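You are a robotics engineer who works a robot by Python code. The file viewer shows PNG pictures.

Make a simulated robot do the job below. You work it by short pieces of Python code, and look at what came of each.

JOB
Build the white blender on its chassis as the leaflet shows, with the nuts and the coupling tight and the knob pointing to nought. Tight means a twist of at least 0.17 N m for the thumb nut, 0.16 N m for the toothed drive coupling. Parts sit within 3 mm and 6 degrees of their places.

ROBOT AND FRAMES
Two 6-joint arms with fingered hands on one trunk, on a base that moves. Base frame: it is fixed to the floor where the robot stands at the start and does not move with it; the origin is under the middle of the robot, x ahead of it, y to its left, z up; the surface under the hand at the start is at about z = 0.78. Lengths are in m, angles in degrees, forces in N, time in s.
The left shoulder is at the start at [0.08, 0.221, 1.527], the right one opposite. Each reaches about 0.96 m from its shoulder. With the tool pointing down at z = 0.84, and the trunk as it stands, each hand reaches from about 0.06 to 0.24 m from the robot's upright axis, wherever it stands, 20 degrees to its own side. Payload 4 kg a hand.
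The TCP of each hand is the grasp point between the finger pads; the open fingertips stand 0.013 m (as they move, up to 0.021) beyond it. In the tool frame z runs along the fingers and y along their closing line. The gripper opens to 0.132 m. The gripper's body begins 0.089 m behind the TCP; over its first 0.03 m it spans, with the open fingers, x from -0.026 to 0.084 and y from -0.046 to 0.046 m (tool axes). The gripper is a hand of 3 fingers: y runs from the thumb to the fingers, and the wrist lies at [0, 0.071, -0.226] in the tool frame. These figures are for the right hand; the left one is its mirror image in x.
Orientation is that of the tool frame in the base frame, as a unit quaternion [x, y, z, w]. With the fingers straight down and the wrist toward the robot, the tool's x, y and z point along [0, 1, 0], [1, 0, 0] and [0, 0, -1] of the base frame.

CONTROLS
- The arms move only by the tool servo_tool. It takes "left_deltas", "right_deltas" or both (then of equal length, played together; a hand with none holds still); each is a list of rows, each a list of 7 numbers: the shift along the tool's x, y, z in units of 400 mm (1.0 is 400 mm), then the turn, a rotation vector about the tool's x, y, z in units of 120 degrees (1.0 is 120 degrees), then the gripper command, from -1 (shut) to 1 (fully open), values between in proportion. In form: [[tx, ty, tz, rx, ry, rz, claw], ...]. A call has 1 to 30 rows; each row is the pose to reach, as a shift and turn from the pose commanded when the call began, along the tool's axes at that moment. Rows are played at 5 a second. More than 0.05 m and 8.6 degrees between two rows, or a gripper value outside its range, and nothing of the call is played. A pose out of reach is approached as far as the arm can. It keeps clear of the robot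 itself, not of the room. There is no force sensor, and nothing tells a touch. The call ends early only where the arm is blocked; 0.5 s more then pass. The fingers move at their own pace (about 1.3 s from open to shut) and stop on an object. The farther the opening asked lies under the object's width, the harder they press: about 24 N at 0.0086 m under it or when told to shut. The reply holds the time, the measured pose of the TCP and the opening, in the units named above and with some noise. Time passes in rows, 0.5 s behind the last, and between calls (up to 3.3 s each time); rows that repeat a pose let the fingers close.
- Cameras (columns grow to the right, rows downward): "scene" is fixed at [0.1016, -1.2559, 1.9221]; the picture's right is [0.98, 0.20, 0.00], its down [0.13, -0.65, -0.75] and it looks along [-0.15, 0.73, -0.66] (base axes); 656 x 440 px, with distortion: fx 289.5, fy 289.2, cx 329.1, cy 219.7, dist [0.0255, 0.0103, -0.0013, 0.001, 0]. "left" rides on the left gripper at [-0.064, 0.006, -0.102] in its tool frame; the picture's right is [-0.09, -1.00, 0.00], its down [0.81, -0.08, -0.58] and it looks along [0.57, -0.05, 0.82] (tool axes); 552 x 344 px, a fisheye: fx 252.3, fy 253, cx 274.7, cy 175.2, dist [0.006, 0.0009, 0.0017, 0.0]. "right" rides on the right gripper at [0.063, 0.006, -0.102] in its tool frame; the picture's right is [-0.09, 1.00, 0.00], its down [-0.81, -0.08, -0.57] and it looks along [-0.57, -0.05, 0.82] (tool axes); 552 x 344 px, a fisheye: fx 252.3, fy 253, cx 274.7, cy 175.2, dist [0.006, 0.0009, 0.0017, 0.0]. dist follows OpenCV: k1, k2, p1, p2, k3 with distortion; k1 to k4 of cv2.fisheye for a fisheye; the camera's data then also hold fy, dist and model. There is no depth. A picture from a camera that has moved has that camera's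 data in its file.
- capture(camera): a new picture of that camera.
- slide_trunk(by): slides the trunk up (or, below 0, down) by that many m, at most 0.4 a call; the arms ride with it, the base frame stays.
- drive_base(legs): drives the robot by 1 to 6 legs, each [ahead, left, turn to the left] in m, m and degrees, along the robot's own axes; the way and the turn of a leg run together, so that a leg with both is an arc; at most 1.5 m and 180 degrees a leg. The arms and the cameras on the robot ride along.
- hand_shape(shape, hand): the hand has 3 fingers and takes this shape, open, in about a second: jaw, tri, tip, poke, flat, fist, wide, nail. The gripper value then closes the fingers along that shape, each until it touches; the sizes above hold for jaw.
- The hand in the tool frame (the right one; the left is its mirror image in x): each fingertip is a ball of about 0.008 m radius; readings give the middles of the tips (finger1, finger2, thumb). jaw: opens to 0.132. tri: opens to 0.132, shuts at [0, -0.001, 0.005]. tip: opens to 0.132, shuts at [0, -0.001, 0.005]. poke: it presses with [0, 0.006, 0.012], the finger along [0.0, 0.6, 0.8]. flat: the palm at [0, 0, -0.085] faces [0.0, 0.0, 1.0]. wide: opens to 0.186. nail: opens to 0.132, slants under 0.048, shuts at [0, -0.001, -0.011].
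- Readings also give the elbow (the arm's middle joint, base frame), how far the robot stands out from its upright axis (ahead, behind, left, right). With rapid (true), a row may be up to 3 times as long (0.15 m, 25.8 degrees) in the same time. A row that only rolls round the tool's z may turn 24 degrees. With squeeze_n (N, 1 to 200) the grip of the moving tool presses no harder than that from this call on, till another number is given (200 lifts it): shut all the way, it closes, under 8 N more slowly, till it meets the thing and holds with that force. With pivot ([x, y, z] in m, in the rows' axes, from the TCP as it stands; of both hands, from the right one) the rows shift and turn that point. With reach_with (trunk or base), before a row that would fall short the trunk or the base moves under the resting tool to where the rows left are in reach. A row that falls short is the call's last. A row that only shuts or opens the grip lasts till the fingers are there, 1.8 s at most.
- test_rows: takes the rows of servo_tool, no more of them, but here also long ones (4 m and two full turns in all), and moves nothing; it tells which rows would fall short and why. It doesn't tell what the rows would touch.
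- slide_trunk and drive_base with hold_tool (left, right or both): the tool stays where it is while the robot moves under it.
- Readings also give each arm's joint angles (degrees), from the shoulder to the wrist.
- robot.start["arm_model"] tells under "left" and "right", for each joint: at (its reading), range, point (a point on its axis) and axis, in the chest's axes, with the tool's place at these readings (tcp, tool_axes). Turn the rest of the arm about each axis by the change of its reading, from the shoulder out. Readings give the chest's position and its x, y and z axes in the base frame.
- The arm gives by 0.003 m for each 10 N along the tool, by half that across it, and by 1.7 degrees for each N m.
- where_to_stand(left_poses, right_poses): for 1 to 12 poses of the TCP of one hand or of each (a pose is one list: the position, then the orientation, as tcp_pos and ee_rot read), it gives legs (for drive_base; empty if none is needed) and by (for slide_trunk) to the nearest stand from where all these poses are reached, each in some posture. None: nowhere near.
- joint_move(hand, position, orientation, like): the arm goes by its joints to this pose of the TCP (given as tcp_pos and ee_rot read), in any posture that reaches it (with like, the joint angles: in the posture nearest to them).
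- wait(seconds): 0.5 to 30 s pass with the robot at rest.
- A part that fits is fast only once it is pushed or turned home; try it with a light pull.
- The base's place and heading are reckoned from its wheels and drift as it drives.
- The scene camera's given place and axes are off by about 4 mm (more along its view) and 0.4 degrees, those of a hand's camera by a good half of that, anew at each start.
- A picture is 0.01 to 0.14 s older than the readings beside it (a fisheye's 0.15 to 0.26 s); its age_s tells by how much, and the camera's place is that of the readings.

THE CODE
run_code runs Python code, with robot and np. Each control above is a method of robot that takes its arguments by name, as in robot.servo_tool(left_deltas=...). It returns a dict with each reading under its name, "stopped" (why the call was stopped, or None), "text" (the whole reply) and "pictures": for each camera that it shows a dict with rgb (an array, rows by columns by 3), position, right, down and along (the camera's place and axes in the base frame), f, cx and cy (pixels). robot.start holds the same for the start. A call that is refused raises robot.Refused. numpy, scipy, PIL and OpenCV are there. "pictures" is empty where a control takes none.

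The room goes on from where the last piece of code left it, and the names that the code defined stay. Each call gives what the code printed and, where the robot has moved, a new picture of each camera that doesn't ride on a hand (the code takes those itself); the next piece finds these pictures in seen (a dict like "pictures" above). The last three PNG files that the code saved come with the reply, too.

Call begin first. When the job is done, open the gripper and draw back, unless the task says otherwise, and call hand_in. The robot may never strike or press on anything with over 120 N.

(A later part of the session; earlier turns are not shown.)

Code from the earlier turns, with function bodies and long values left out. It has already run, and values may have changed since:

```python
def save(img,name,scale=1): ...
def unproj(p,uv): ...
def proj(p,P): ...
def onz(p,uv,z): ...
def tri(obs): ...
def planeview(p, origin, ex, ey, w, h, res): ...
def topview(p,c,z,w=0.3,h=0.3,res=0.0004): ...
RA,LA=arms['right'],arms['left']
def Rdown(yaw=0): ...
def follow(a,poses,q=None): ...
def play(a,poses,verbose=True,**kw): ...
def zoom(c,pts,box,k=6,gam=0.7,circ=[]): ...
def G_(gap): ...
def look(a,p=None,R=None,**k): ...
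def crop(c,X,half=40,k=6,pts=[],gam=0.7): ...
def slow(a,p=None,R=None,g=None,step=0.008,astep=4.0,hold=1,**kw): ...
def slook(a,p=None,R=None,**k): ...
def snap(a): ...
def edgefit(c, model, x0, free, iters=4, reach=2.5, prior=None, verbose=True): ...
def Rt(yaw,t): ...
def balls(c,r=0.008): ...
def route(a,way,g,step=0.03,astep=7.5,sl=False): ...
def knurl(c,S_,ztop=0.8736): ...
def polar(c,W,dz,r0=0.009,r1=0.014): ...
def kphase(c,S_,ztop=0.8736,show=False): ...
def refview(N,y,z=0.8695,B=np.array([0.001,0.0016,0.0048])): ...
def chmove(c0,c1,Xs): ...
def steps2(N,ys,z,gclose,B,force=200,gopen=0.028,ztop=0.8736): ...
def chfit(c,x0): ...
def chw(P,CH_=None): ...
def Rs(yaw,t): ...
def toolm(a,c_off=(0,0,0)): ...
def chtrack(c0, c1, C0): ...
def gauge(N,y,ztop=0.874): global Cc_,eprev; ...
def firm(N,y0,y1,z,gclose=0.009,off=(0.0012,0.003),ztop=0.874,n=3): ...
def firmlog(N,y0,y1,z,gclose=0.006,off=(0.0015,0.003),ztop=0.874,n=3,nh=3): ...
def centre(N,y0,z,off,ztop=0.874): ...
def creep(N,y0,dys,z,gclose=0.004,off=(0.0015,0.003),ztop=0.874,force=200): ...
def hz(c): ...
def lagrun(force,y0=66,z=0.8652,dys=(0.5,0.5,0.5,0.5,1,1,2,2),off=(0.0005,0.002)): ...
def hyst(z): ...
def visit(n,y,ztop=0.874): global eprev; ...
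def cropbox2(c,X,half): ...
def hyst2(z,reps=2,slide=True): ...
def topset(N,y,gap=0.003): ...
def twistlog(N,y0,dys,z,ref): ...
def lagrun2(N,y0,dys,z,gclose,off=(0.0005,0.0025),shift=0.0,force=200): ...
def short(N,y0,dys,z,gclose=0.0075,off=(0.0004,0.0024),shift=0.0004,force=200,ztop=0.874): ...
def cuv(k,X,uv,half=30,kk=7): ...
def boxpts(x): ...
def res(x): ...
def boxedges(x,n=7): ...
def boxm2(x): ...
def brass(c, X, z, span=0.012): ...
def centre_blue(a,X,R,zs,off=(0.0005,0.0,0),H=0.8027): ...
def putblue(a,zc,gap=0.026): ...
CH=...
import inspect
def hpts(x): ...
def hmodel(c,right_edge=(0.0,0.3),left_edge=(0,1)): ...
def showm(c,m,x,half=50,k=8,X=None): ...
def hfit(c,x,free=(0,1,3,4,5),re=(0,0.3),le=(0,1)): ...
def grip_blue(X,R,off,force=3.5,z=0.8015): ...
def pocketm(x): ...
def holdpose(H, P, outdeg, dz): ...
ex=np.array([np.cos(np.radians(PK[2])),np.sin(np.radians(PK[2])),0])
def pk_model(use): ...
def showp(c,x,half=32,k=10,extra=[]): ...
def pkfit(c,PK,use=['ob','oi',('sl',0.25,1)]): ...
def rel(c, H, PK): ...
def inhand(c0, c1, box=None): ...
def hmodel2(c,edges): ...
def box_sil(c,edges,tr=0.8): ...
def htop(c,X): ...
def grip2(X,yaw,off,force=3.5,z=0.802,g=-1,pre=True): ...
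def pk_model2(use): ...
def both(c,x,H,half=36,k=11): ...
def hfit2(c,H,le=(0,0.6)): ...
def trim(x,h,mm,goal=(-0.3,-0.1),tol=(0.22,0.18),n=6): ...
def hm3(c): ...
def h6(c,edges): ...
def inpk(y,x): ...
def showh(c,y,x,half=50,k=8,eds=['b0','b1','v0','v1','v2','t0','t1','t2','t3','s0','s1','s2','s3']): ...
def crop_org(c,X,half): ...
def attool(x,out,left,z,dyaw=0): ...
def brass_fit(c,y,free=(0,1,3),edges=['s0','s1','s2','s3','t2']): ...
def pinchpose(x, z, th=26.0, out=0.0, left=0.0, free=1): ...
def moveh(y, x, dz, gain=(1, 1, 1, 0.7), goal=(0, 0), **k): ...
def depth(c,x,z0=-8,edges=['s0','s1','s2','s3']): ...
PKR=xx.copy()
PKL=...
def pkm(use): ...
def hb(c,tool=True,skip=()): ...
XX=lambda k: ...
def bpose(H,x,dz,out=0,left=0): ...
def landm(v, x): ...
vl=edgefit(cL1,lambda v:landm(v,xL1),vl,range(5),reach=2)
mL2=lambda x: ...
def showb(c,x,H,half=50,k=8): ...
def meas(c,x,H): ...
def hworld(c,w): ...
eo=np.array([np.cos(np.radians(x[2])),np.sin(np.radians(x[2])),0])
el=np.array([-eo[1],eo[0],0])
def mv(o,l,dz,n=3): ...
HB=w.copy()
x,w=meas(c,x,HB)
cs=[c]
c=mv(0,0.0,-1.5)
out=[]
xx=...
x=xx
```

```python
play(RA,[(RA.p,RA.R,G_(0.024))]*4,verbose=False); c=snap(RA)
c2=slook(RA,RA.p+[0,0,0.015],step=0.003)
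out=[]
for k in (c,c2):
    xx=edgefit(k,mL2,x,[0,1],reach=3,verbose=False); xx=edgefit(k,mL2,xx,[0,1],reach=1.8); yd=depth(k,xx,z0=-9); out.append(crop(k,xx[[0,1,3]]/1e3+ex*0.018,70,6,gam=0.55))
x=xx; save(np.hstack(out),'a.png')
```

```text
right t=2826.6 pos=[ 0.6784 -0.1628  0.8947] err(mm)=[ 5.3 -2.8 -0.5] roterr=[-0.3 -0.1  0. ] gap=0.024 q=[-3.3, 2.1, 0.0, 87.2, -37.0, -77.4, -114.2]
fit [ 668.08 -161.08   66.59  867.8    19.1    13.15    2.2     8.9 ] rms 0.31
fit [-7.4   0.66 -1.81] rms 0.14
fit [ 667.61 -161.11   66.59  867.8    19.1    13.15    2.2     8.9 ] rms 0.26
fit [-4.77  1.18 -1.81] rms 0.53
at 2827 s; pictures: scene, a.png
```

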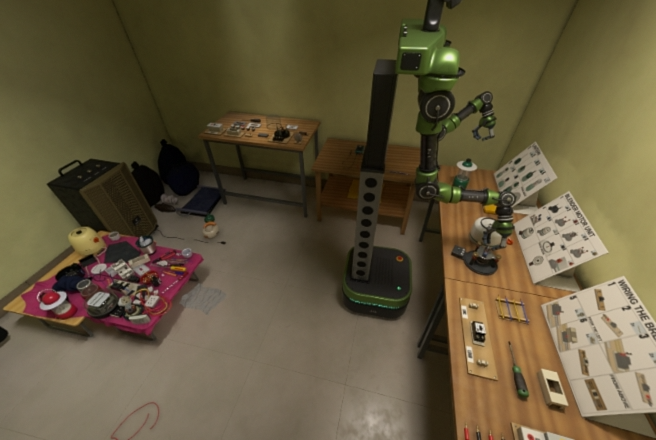

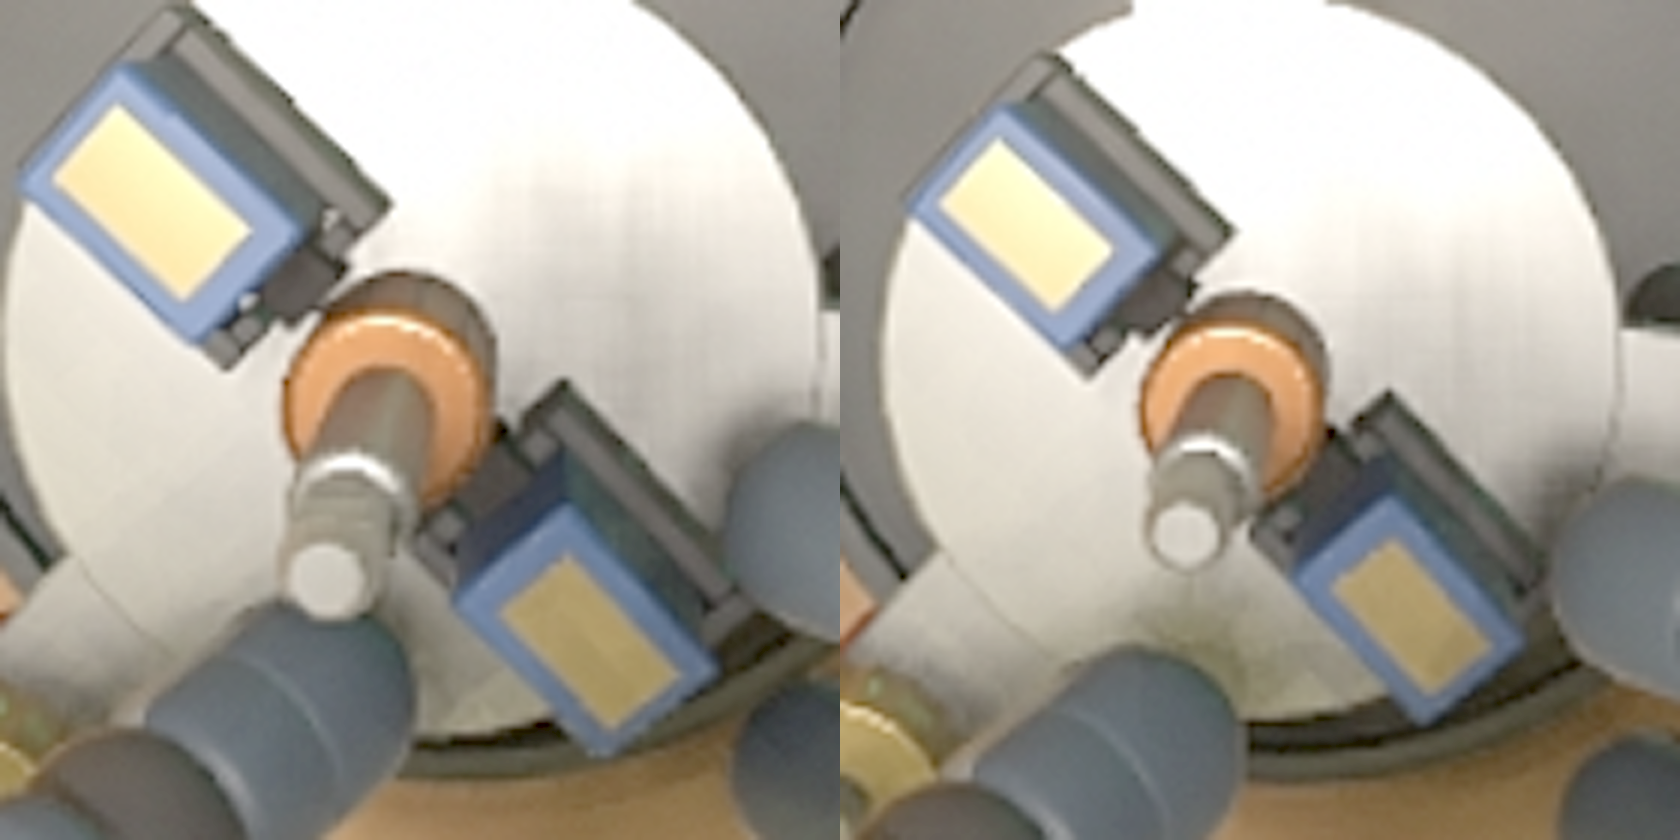

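```python
PKL[:2]=x[:2]
Rp=Rdown(150)
slow(RA,np.r_[RA.p[:2],0.93],step=0.006,hold=0,verbose=False)
def press_holder(P,zs=(0.893,0.890,0.888)):
    t=np.r_[P[:2]/1e3,0.93]-Rp.apply([0,-0.0155,0])
    slow(RA,t,Rp,g=G_(0.014),step=0.008,hold=1,verbose=False); c0=slook(RA,np.r_[t[:2],0.897],step=0.005); cs=[]
    for z in zs:
        slow(RA,np.r_[t[:2],z],step=0.001,hold=3,verbose=False); cs.append(snap(RA)); print(z,RA.tips[2],RA.mp[2])
    c1=slook(RA,np.r_[t[:2],0.897],step=0.003); slow(RA,t,step=0.006,hold=0,verbose=False)
    return c0,cs,c1
c0,cs,c1=press_holder(PKL)
save(np.hstack([crop(k,PKL[[0,1,3]]/1e3+[0,0,0.012],40,5,gam=0.55) for k in (c0,cs[1],cs[2],c1)]),'a.png')
print([np.round(edgefit(k,lambda v:landm(vl,np.r_[v[:2],PKL[2],v[2]]),np.r_[PKL[:2],867.8],[0,1,2],reach=3,verbose=False),2) for k in [c0]+cs+[c1]])
```

```text
right t=2833.2 pos=[ 0.66   -0.155   0.8974] err(mm)=[ 5.8 -1.6  0.4] roterr=[-0.3  0.1 -0.1] gap=0.0128 q=[0.0, -8.3, 0.0, 98.2, -23.3, -56.2, -142.5]
0.893 [-0.0001 -0.0164  0.0039] 0.8946
0.89 [ 0.0011 -0.0146  0.0046] 0.8957
0.888 [ 0.0011 -0.0146  0.0046] 0.8952
right t=2840.7 pos=[ 0.6606 -0.156   0.8969] err(mm)=[ 6.4 -2.6 -0.1] roterr=[-0.3  0.1  0. ] gap=0.0122 q=[0.0, -8.2, 0.0, 98.2, -23.2, -56.3, -142.6]
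[array([ 667.37, -160.89,  867.02]), array([ 666.85, -161.71,  865.52]), array([ 662.36, -160.68,  881.94]), array([ 662.66, -160.61,  878.33]), array([ 666.57, -160.89,  867.6 ])]
at 2843 s; pictures: scene, a.png
```

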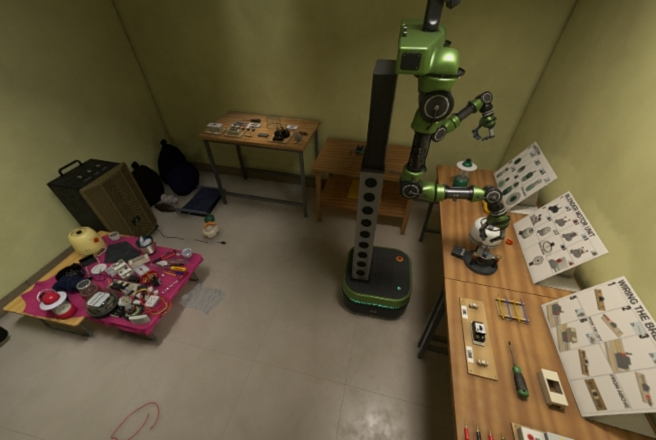

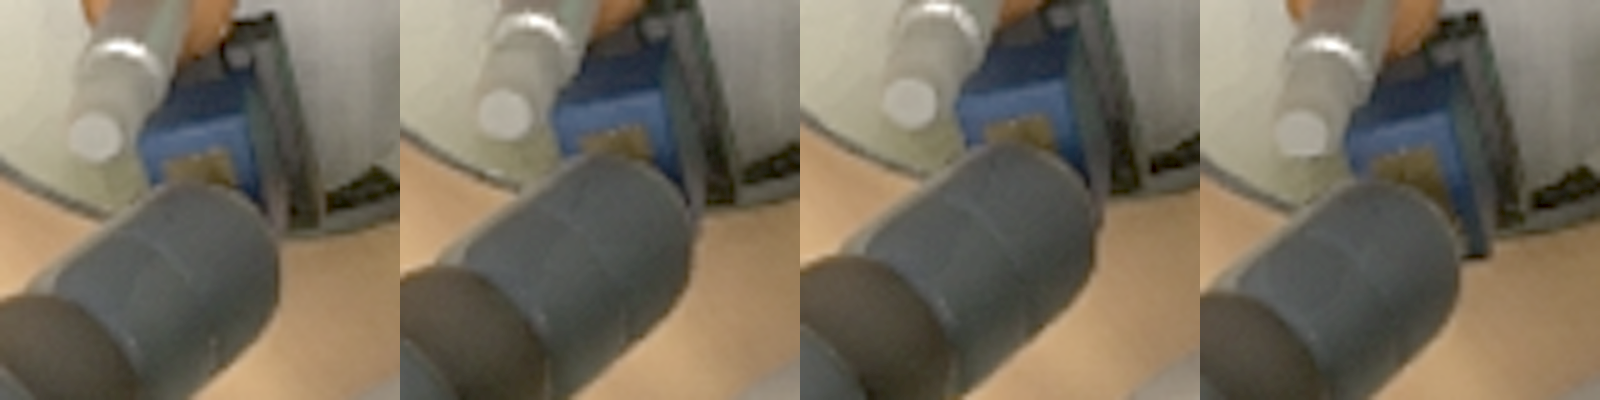

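```python
PKR[:2]=PKL[:2]+ex[:2]*44.8
c0,cs,c1=press_holder(PKR,zs=(0.894,0.891,0.890))
save(np.hstack([crop(k,PKR[[0,1,3]]/1e3+[0,0,0.012],40,5,gam=0.55) for k in (c0,cs[1],cs[2],c1)]),'a.png')
c=look(RA,[0.68,-0.175,0.95],Rdown(90),g=G_(0.1)); save(crop(c,chw([0,0,0.87]),80,6,gam=0.6),'b.png')
```

```text
right t=2846.9 pos=[ 0.6419 -0.197   0.8965] err(mm)=[ 5.6 -2.6 -0.5] roterr=[-0.3  0.1  0. ] gap=0.0132 q=[7.7, -10.5, 0.0, 100.3, -18.2, -53.4, -151.2]
0.894 [ 0.0004 -0.0161  0.004 ] 0.8946
0.891 [-0.0003 -0.0148  0.0052] 0.8943
0.89 [ 0.0001 -0.016   0.0033] 0.8933
right t=2854.4 pos=[ 0.6415 -0.1981  0.8967] err(mm)=[ 5.2 -3.7 -0.3] roterr=[-0.2  0.1 -0.1] gap=0.0126 q=[7.8, -10.6, 0.0, 100.4, -18.1, -53.3, -151.4]
right t=2858.8 pos=[ 0.6859 -0.1767  0.9505] err(mm)=[ 5.9 -1.7  0.5] roterr=[-0.5 -0.2 -0.1] gap=0.0993 q=[-2.0, 4.5, 0.0, 93.3, -40.7, -97.1, -93.0]
at 2859 s; pictures: scene, a.png, b.png
```

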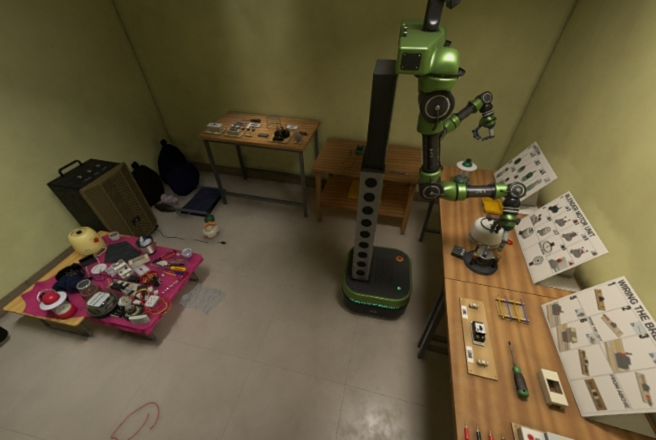

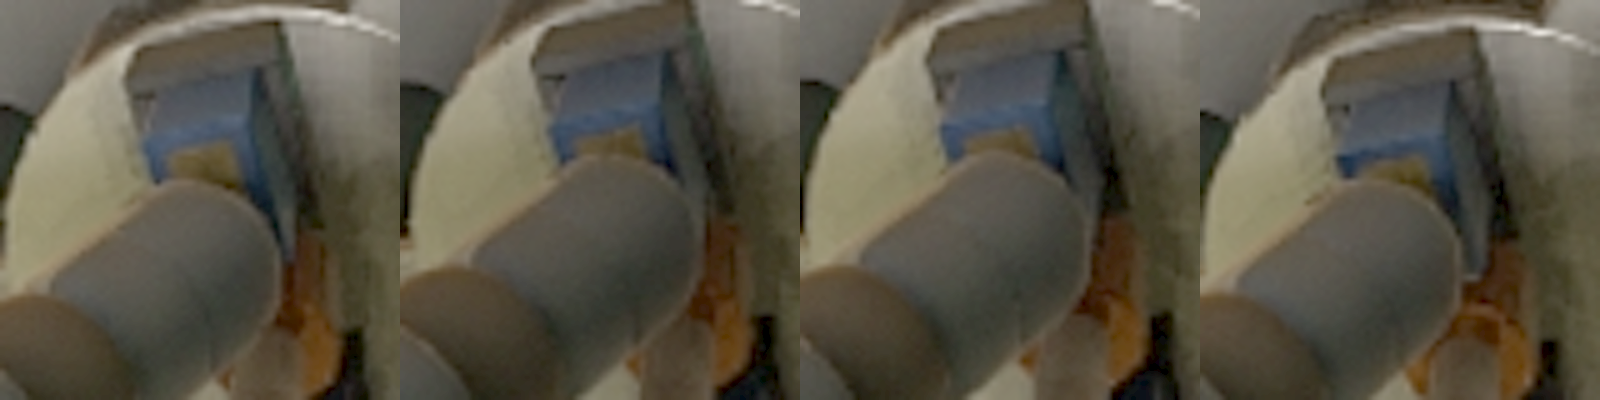

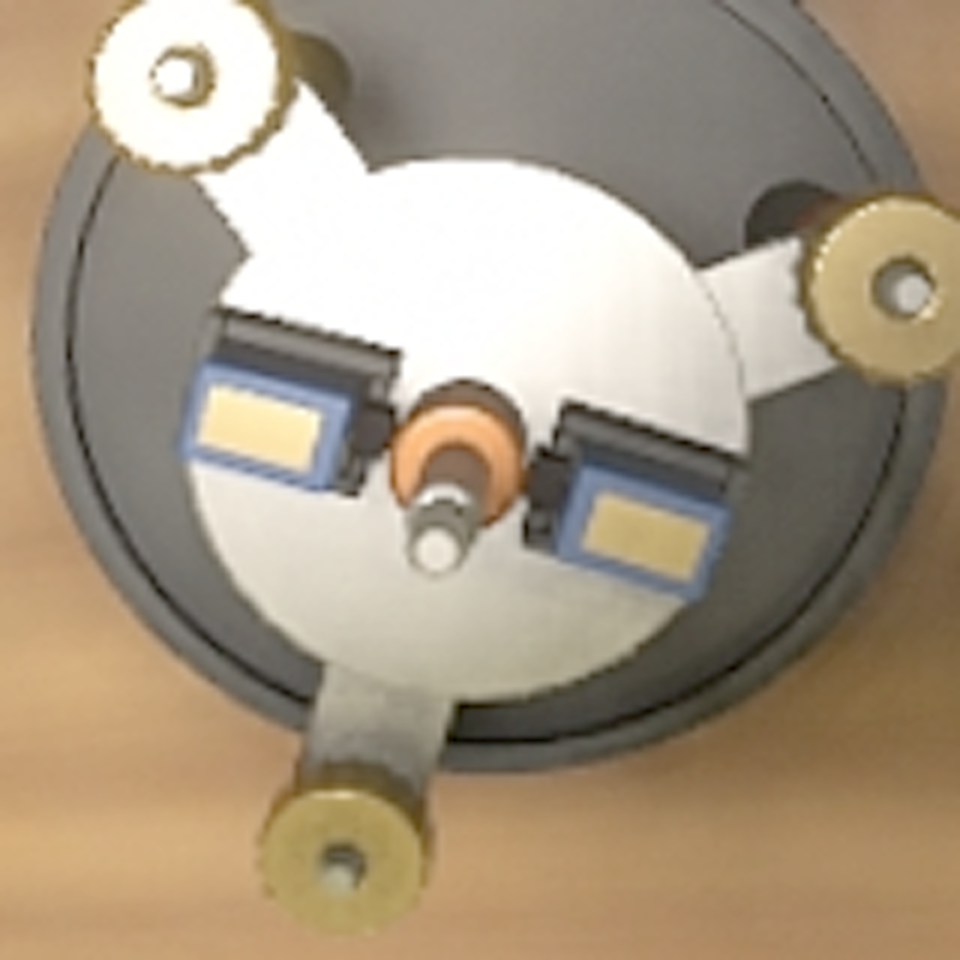

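```python
CH=chfit(c,[CH[0],CH[1],CH[2],861.5]); print(CH)
Rv=Rt(90,0); 
for yw,pp in ((80,chw([-0.075,0.0,0.875])),):
    ps=route(RA,[(np.r_[pp[:2],0.95],Rdown(yw)),(pp,Rdown(yw))],1.0); print(follow(RA,ps))
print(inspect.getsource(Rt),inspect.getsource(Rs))
```

```text
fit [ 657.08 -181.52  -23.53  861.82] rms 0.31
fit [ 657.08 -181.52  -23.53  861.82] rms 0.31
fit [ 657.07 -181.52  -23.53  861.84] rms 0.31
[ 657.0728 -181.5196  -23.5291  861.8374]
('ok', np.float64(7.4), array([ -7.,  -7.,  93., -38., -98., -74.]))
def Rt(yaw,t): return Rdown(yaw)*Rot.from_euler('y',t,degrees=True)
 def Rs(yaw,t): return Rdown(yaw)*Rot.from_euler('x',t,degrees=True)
at 2859 s; pictures: none, as the robot has not moved
```

```python
pp=chw([-0.085,0.0,0.862])
ps=route(RA,[(np.r_[pp[:2],0.95],Rdown(80)),(pp,Rdown(80))],1.0,step=0.02); f=follow(RA,ps); print(f)
if f[0]=='ok':
    play(RA,ps+[ps[-1]]*3); c=snap(RA); save(c['rgb'],'a.png',2)
    ecx=chw([1,0,0])-chw([0,0,0]); ecy=chw([0,1,0])-chw([0,0,0])
    im=planeview(c,chw([-0.006,0,0.885]),-ecy,[0,0,-1],0.11,0.07,0.0001); save((255*(im/255.)**0.6),'b.png')
```

```text
('ok', np.float64(6.9), array([ -8.,  -8.,  91., -38., -97., -72.]))
right t=2861.7 pos=[ 0.5846 -0.1512  0.8591] err(mm)=[ 5.5 -3.6 -2.9] roterr=[-0.4  0.2 -0.1] gap=0.132 q=[-7.2, -7.1, 0.0, 90.7, -38.5, -96.1, -72.4]
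at 2862 s; pictures: scene, a.png, b.png
```

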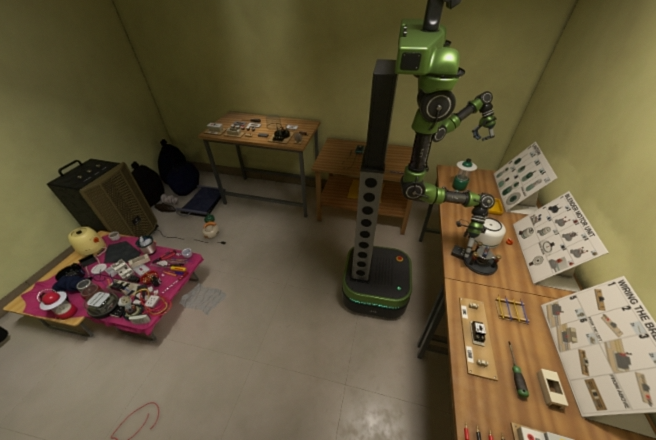

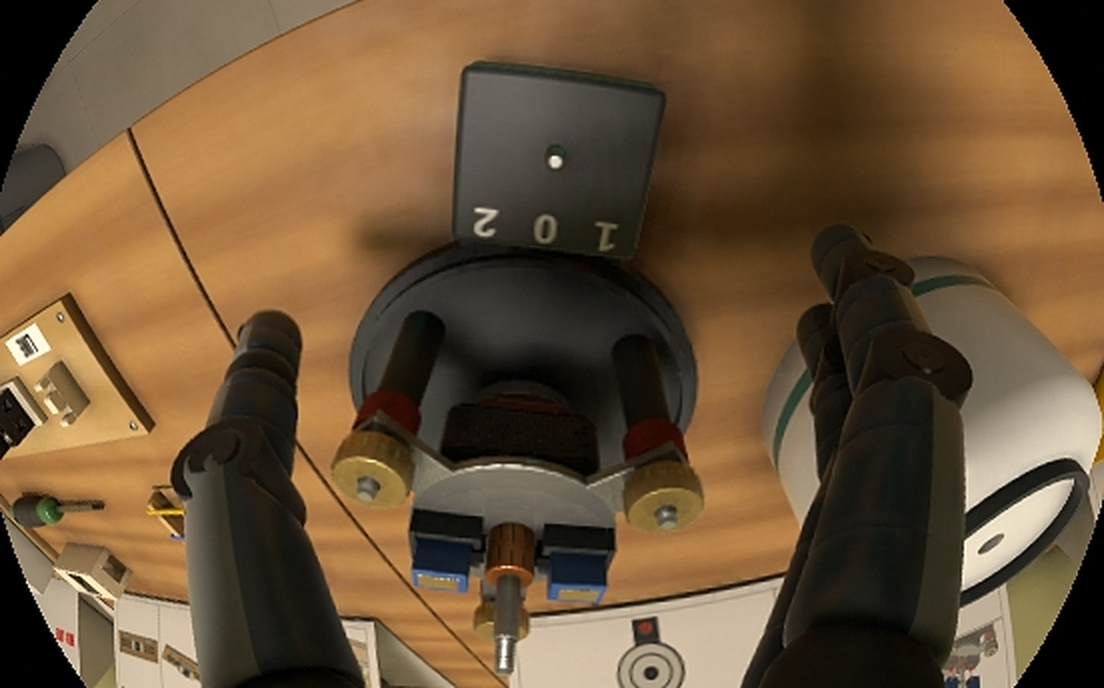

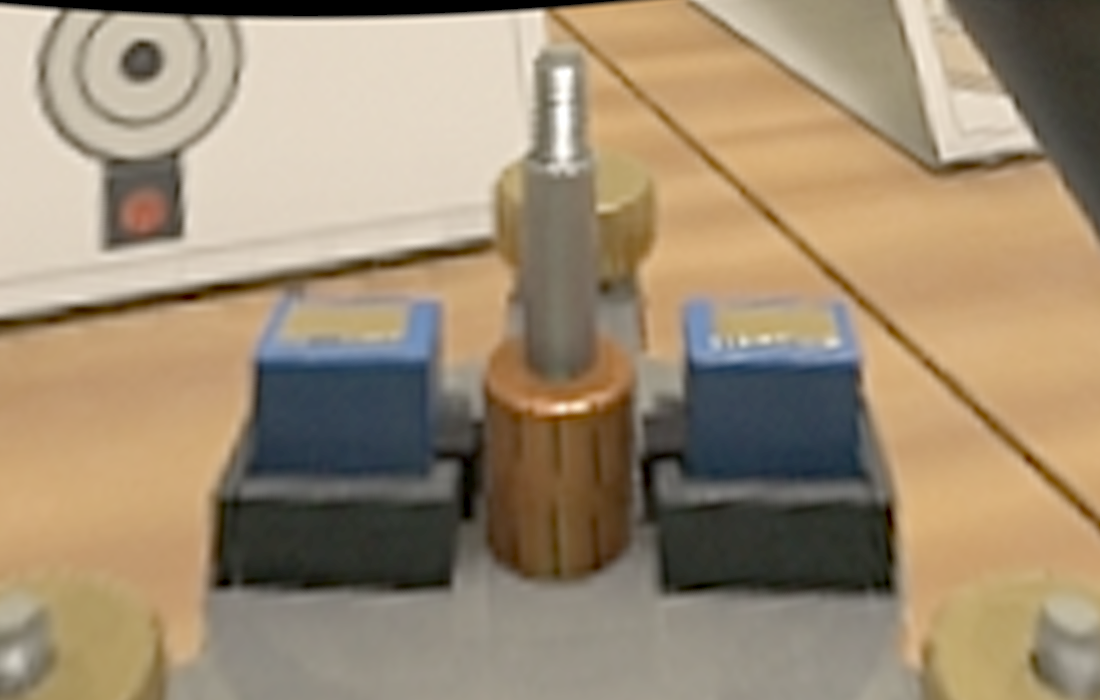

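```python
pb=chw([-0.112,0,0.8045]); Rb=Rdown(CH[2]+90)
ps=route(RA,[(np.r_[pb[:2],0.855],Rb)],G_(0.088),step=0.015); f=follow(RA,ps+route(RA,[(pb,Rb)],0)); print(f)
if f[0]=='ok':
    play(RA,ps+[ps[-1]]*2); c=snap(RA)
    box=np.array([[-0.083,0.029],[-0.083,-0.029],[-0.137,-0.029],[-0.137,0.029]]); P=chw(np.c_[box,np.full(4,0.8125)])
    save(zoom(c,[(np.vstack([np.linspace(P[i],P[(i+1)%4],10) for i in range(4)]),(0,255,0))],(100,30,450,260),3),'a.png')
```

```text
('ok', np.float64(10.7), array([ -9.,  -6.,  80., -33., -97., -54.]))
right t=2863.1 pos=[ 0.56   -0.1393  0.8525] err(mm)=[ 5.6 -2.5 -2.5] roterr=[-0.5 -0.2 -0.1] gap=0.0883 q=[-8.5, -8.3, 0.0, 90.8, -34.5, -103.8, -59.5]
at 2863 s; pictures: scene, a.png
```

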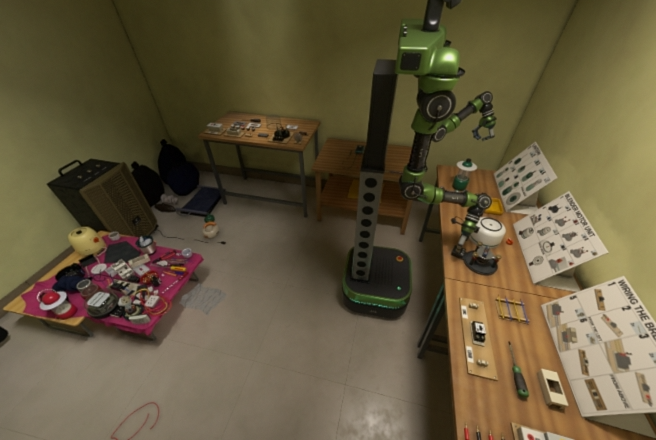

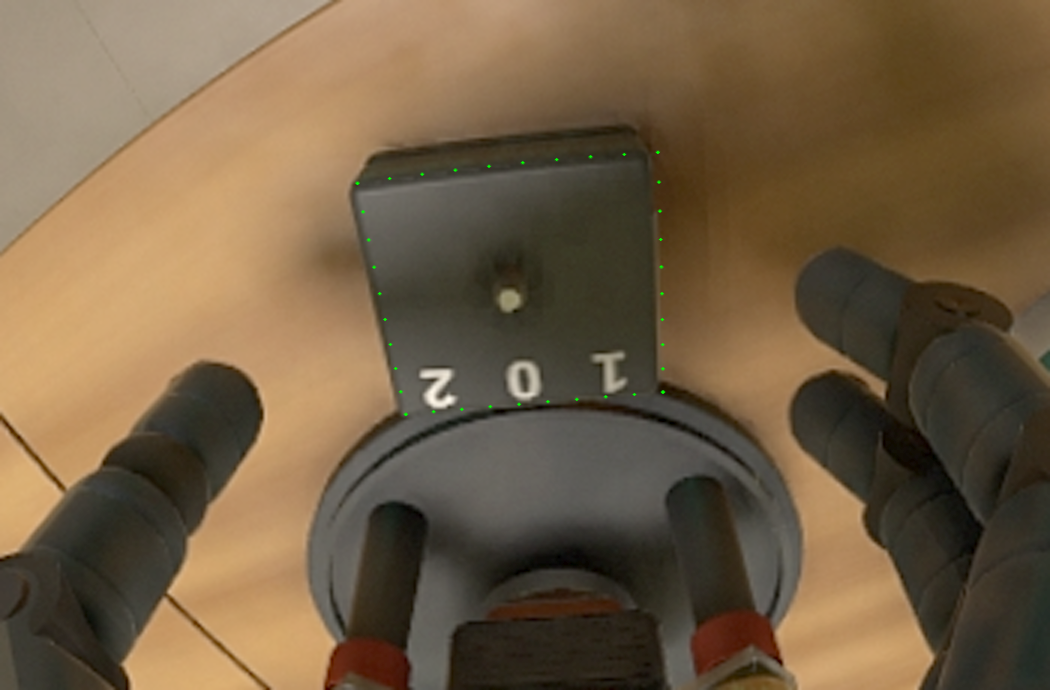

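```python
pb=chw([-0.112,-0.0007,0.8045])
slow(RA,pb,Rb,step=0.008,hold=1,verbose=False)
play(RA,[(RA.p,RA.R,G_(0.066))]*2+[(RA.p,RA.R,G_(0.051))]*4,squeeze_n=16); print(RA.tips)
CT=[675,-195,-4.5,861.8]; pt=chw([-0.112,-0.0007,0.8045],CT); print(pb,pt)
slow(RA,pt,Rdown(CT[2]+90+1),step=0.003,astep=1.5,hold=3); c=snap(RA); print(RA.tips)
play(RA,[(RA.p,RA.R,G_(0.088))]*4,verbose=False); slow(RA,np.r_[RA.p[:2],0.94],step=0.015,hold=0,verbose=False)
c2=look(RA,[0.70,-0.195,0.95],Rdown(90),g=G_(0.1)); save(c2['rgb'],'a.png',2)
```

```text
right t=2867.8 pos=[ 0.5583 -0.1418  0.8035] err(mm)=[ 4.2 -4.4 -1. ] roterr=[-0.5 -0.4 -0. ] gap=0.0554 q=[-8.1, -6.0, 0.0, 79.7, -33.6, -96.3, -54.8]
[[ 0.0117  0.0351  0.0048]
 [-0.0113  0.0352  0.0054]
 [-0.0002 -0.036   0.0044]]
[ 0.5541 -0.1374  0.8045] [ 0.5633 -0.1869  0.8045]
right t=2872.3 pos=[ 0.5688 -0.1903  0.8038] err(mm)=[ 5.5 -3.4 -0.7] roterr=[-0.5 -0.2  0.1] gap=0.0556 q=[-0.4, -8.6, 0.0, 82.3, -40.9, -80.1, -76.1]
[[ 0.0124  0.0368  0.005 ]
 [-0.0113  0.0352  0.0054]
 [-0.0003 -0.0345  0.0035]]
right t=2878.8 pos=[ 0.7055 -0.1973  0.951 ] err(mm)=[ 5.5 -2.3  1. ] roterr=[-0.1  0.   0. ] gap=0.0985 q=[0.9, 7.8, 0.0, 89.4, -40.3, -94.9, -95.2]
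at 2879 s; pictures: scene, a.png
```

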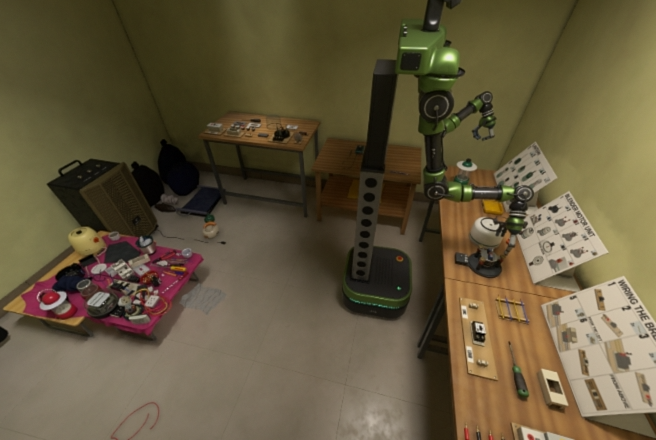

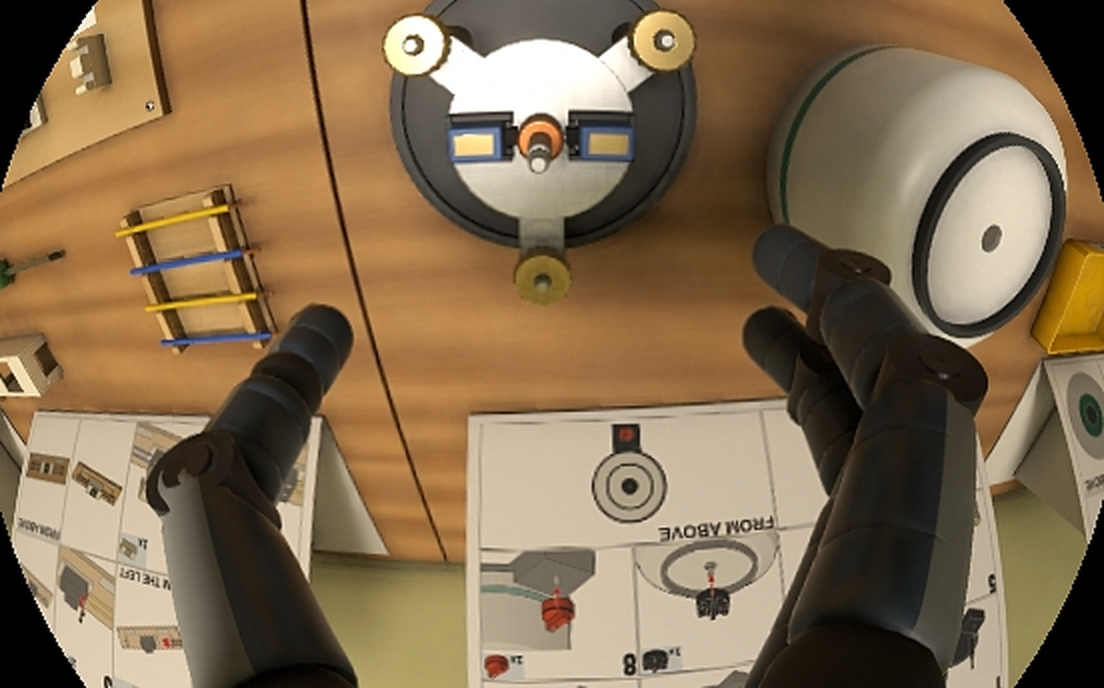

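```python
tip=onz(c2,np.array([[540/2,164/2]]),0.909); print(tip)
CH=chfit(c2,[tip[0]*1e3,tip[1]*1e3,-7,861.5]); print(CH)
c3=look(RA,[0.70,-0.09,1.0],Rt(90,-35),g=1.0); save(np.rot90(c3['rgb'],2),'a.png',2.5)
```

```text
[ 0.6734 -0.1937  0.909 ]
fit [ 672.88 -194.45   -5.91  861.29] rms 0.36
fit [ 672.89 -194.45   -5.91  861.29] rms 0.36
fit [ 672.89 -194.45   -5.91  861.29] rms 0.36
[ 672.8853 -194.4478   -5.9121  861.287 ]
right t=2880.6 pos=[ 0.7063 -0.0918  0.9981] err(mm)=[ 6.3 -1.8 -1.9] roterr=[-0.3 -0.1  0.3] gap=0.1312 q=[-18.1, -9.6, 0.0, 109.5, -49.1, -83.8, -60.4]
at 2881 s; pictures: scene, a.png
```

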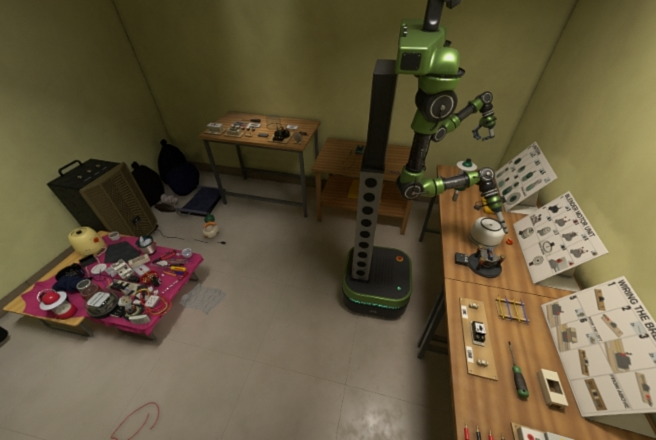

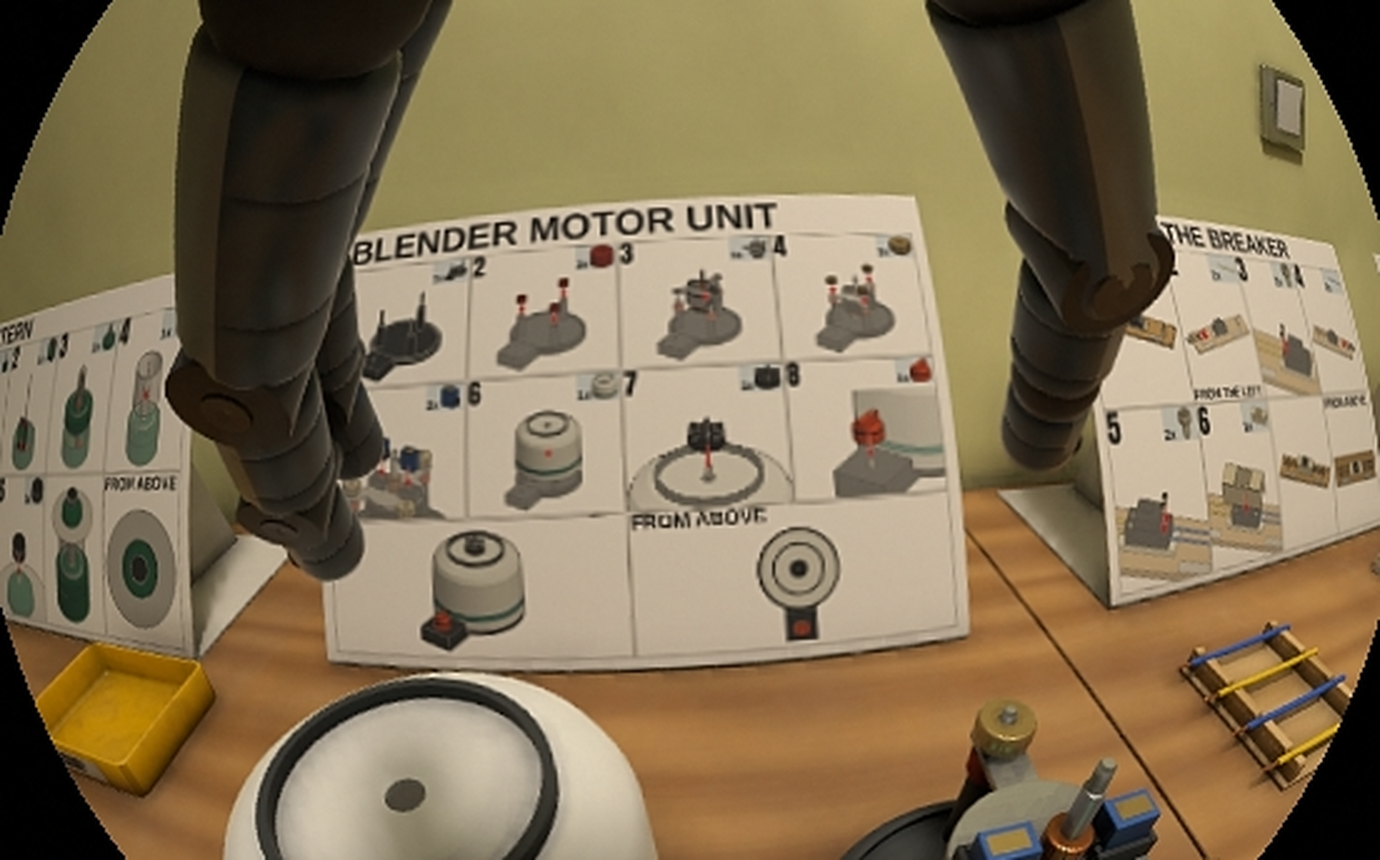

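```python
cA=c2; cB=c3
way=[([0.62,-0.02,0.98],Rt(95,-30)),([0.61,0.0,0.86],Rt(95,-30))]
ps=route(RA,way,1.0,step=0.025); f=follow(RA,ps); print(f)
if f[0]=='ok' and f[2][1]>-25:
    play(RA,ps+[ps[-1]]*3); cC=snap(RA); print(cC['position']); save(np.rot90(cC['rgb'],2),'a.png',2)
    v=np.array([0.715,0,0])-np.r_[cC['position'][:2],0]; v/=np.linalg.norm(v)
    save(planeview(cC,[0.715,0,0.84],[v[1],-v[0],0],[0,0,-1],0.22,0.16,0.0002),'b.png')
```

```text
('ok', np.float64(20.1), array([-40., -12.,  90., -49., -85., -36.]))
right t=2883.2 pos=[ 0.6165 -0.0051  0.8596] err(mm)=[ 6.5 -5.1 -0.4] roterr=[-0.3 -0.1  0.1] gap=0.1312 q=[-38.1, -12.1, 0.0, 90.1, -49.0, -83.8, -37.3]
[ 0.507  -0.0016  0.9155]
at 2883 s; pictures: scene, a.png, b.png
```

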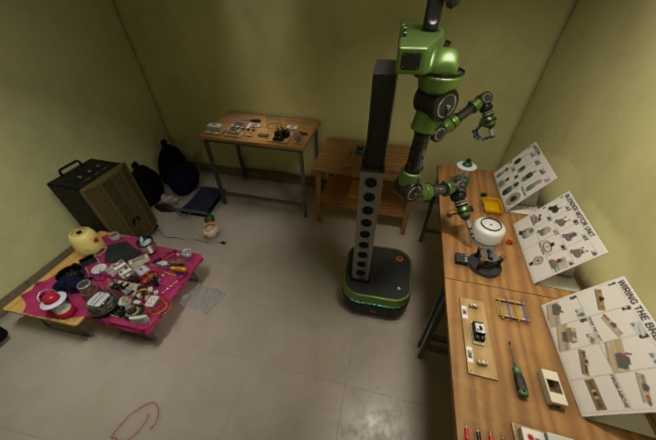

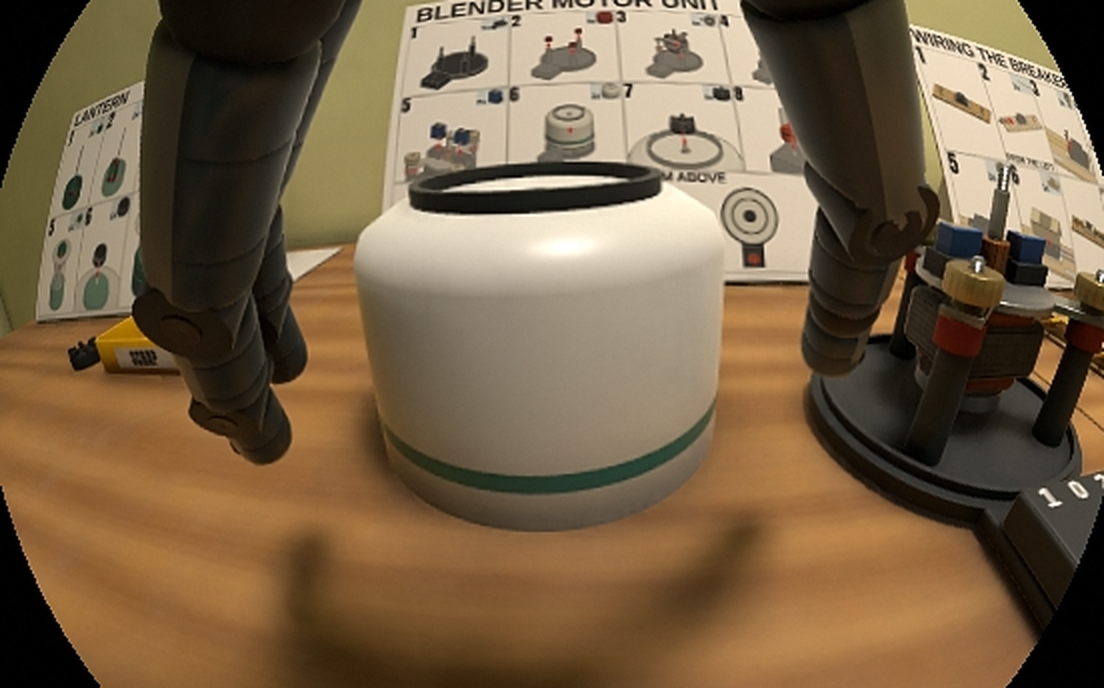

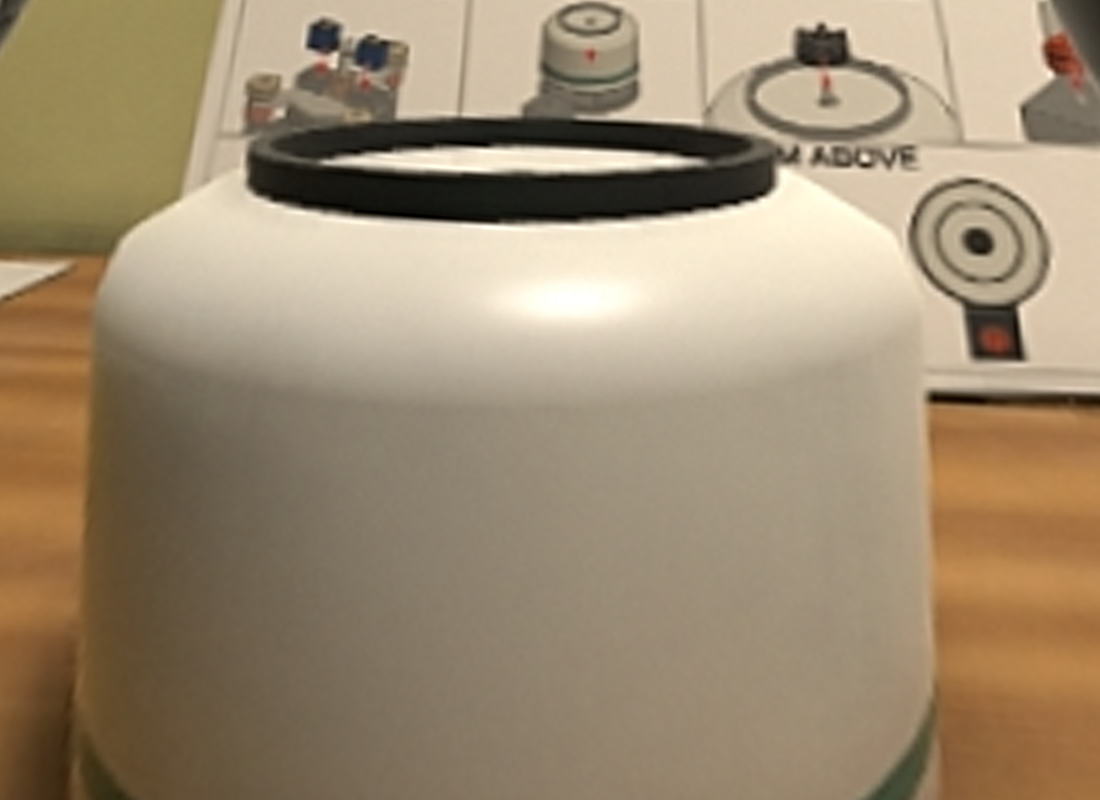

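```python
def circ(cx,cy,z,r,c,side,half=80,n=72):
    a=np.linspace(-180,180,n,endpoint=False); P=np.c_[cx+r*np.cos(np.radians(a)),cy+r*np.sin(np.radians(a)),np.full(n,z)]/1e3
    ac=np.degrees(np.arctan2(c['position'][1]*1e3-cy,c['position'][0]*1e3-cx))+(180 if side=='far' else 0)
    uv=proj(c,P); k=(np.abs((a-ac+180)%360-180)<half)&(uv[:,0]>5)&(uv[:,0]<547)&(uv[:,1]>5)&(uv[:,1]<339); return P,k
def hous(c,parts):
    def m(v):
        # cx,cy, Rbottom, ring outer r, ring inner r, ring top z, ring foot z, hole r, top z
        o=[]
        if 'b' in parts: o.append(circ(v[0],v[1],781.7,v[2],c,'near',45))
        if 'rf' in parts: o.append(circ(v[0],v[1],v[6],v[3],c,'near',60))
        if 'rt' in parts: o.append(circ(v[0],v[1],v[5],v[3],c,'far',70))
        if 'ri' in parts: o.append(circ(v[0],v[1],v[5],v[4],c,'near',60)); o.append(circ(v[0],v[1],v[8],v[4],c,'far',50))
        if 'h' in parts: o.append(circ(v[0],v[1],v[8],v[7],c,'near',181,24))
        return o
    return m
pts=[(cA,(991/2,238/2)),(cB,(551-405/2.5,343-796/2.5))]
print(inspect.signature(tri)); 
def ray(c,uv): return np.asarray(c['position']),unproj(c,np.array([uv],float))[0]
A=np.zeros((3,3));b=np.zeros(3)
for k,uv in pts:
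    o,d=ray(k,uv); d/=np.linalg.norm(d); M=np.eye(3)-np.outer(d,d); A+=M; b+=M@o
Hc=np.linalg.solve(A,b); print(Hc)
v=np.r_[Hc[:2]*1e3,79,50,45,Hc[2]*1e3+7,Hc[2]*1e3,6,Hc[2]*1e3]
v=edgefit(cC,hous(cC,['b','rf','rt']),v,[2,3,5,6],reach=7); v=edgefit(cC,hous(cC,['b','rf','rt']),v,[1,2,3,5,6],reach=3)
v=edgefit(cA,hous(cA,['b','rf','rt','ri','h']),v,[0,1,3,4,7,8],reach=4)
ov=lambda k,v:zoom(k,[(np.vstack([P[kk] for P,kk in hous(k,['b','rf','rt','ri','h'])(v)]),(255,0,0))],(0,0,552,344),2)
save(np.vstack([ov(cA,v),ov(cC,v)]),'a.png')
```

```text
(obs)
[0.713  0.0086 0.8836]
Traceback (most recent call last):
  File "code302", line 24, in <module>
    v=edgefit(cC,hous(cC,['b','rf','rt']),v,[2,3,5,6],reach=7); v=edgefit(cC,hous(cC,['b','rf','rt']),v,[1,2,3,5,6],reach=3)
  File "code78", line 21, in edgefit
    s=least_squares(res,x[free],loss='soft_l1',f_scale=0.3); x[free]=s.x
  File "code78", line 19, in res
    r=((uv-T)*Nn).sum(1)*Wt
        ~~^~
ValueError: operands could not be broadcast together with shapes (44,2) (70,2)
at 2883 s; pictures: none, as the robot has not moved
```

```python
def frozen(m,v0):
    ks=[k for P,k in m(v0)]; return lambda v:[(P,k) for (P,_),k in zip(m(v),ks)]
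def efit(c,m,v,free,**k): return edgefit(c,frozen(m,v),v,free,**k)
v=np.r_[Hc[:2]*1e3,79,50,45,Hc[2]*1e3+7,Hc[2]*1e3,6,Hc[2]*1e3]
v=efit(cC,hous(cC,['b','rf','rt']),v,[2,3,5,6],reach=7); v=efit(cC,hous(cC,['b','rf','rt']),v,[1,2,3,5,6],reach=3); vC=v.copy()
v=efit(cA,hous(cA,['b','rf','rt','ri','h']),v,[0,1,3,4,7,8],reach=4)
ov=lambda k,v:zoom(k,[(np.vstack([P[kk] for P,kk in hous(k,['b','rf','rt','ri','h'])(v)]),(255,0,0))],(0,0,552,344),2)
save(np.vstack([ov(cA,v),ov(cC,vC)]),'a.png')
```

```text
fit [712.97   8.56  81.34  49.27  45.   885.22 885.4    6.   883.6 ] rms 0.61
fit [712.97   6.93  81.27  51.44  45.   884.92 885.89   6.   883.6 ] rms 0.25
fit [711.17   4.58  81.27  48.57  39.1  884.92 885.89   4.49 891.03] rms 1.03
at 2883 s; pictures: a.png
```

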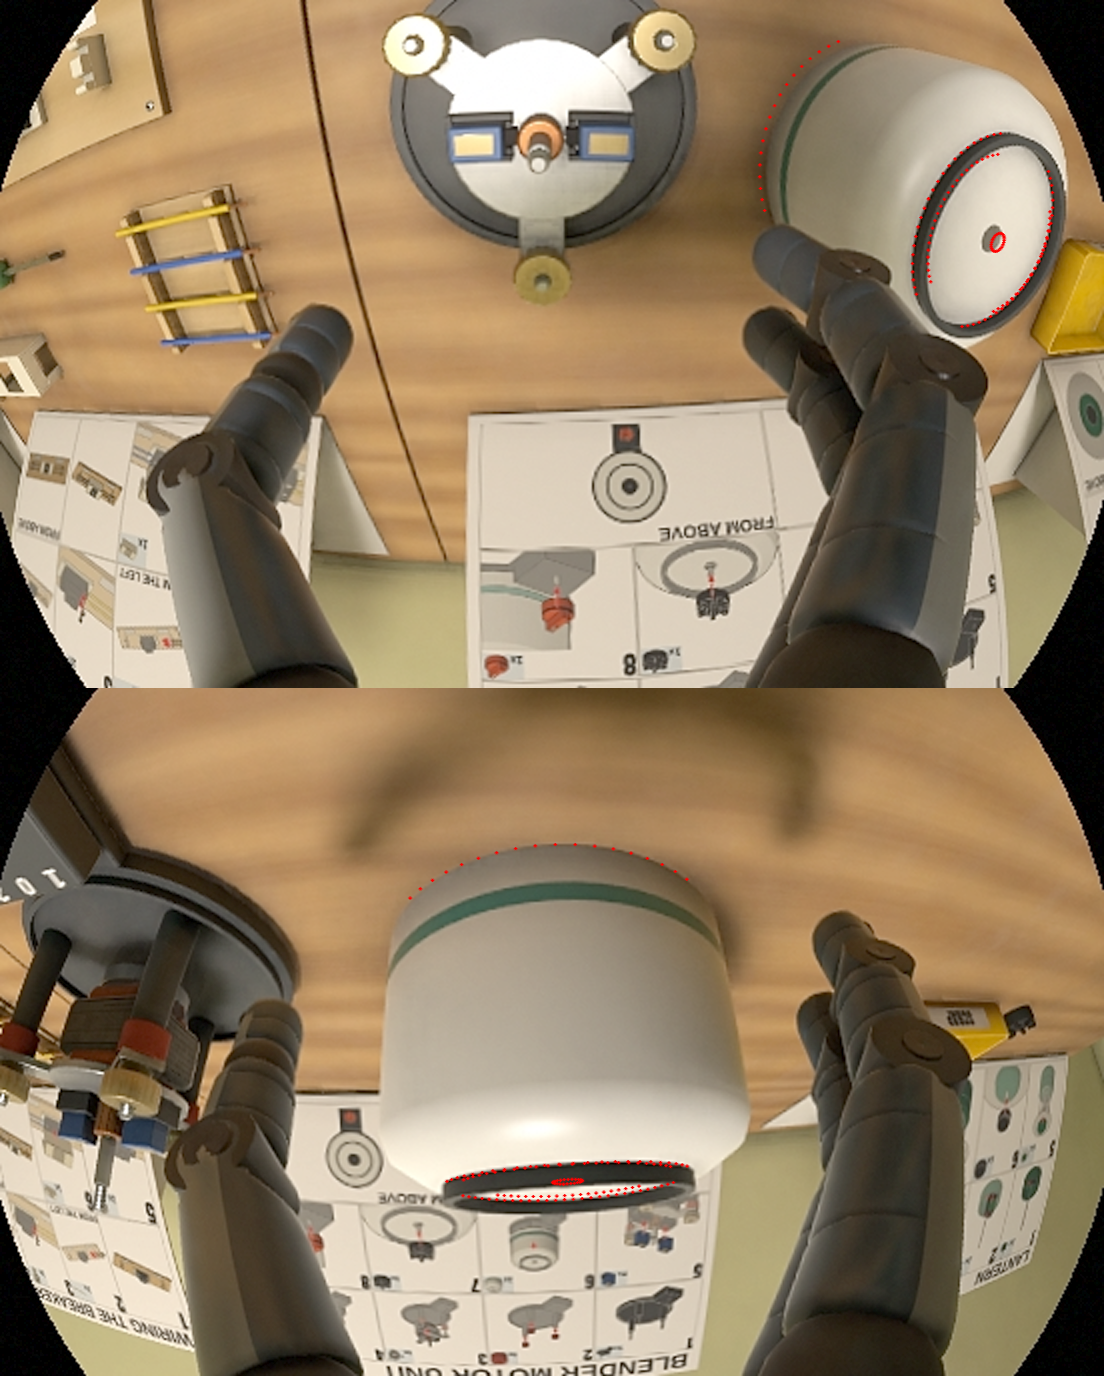

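```python
way=[([0.58,-0.03,0.95],Rt(92,-30)),([0.575,-0.10,0.93],Rt(60,-30))]
best=None
for yw in (40,50,60):
    d=np.array([np.cos(np.radians(yw-90)),np.sin(np.radians(yw-90)),0]); pp=chw([0,0,0.86])-d*0.12
    ps=route(RA,[([0.59,-0.02,0.95],Rt(92,-30)),(np.r_[pp[:2],0.95],Rt(yw,-25)),(pp,Rt(yw,-25))],1.0,step=0.025); print(yw,pp,follow(RA,ps))
k=cC; C0=chw([0,0,0.79]); v=C0-k['position']; v[2]=0; v/=np.linalg.norm(v)
im=planeview(k,C0,[v[1],-v[0],0],[0,0,-1],0.2,0.12,0.0002); save(255*(im/255.)**0.5,'a.png')
save(255*(topview(cA,chw([0,0,0]),0.795,0.2,0.2,0.0002)/255.)**0.6,'b.png')
```

```text
40 [ 0.5958 -0.1025  0.86  ] ('fail', 8, 15, array([ -32.,  -11.,  105.,  -43., -115.,  -32.]))
50 [ 0.581  -0.1173  0.86  ] ('fail', 8, 14, array([ -29.,  -14.,  108.,  -44., -112.,  -35.]))
60 [ 0.569  -0.1344  0.86  ] ('ok', np.float64(5.0), array([-21., -15.,  94., -42., -99., -29.]))
at 2883 s; pictures: a.png, b.png
```

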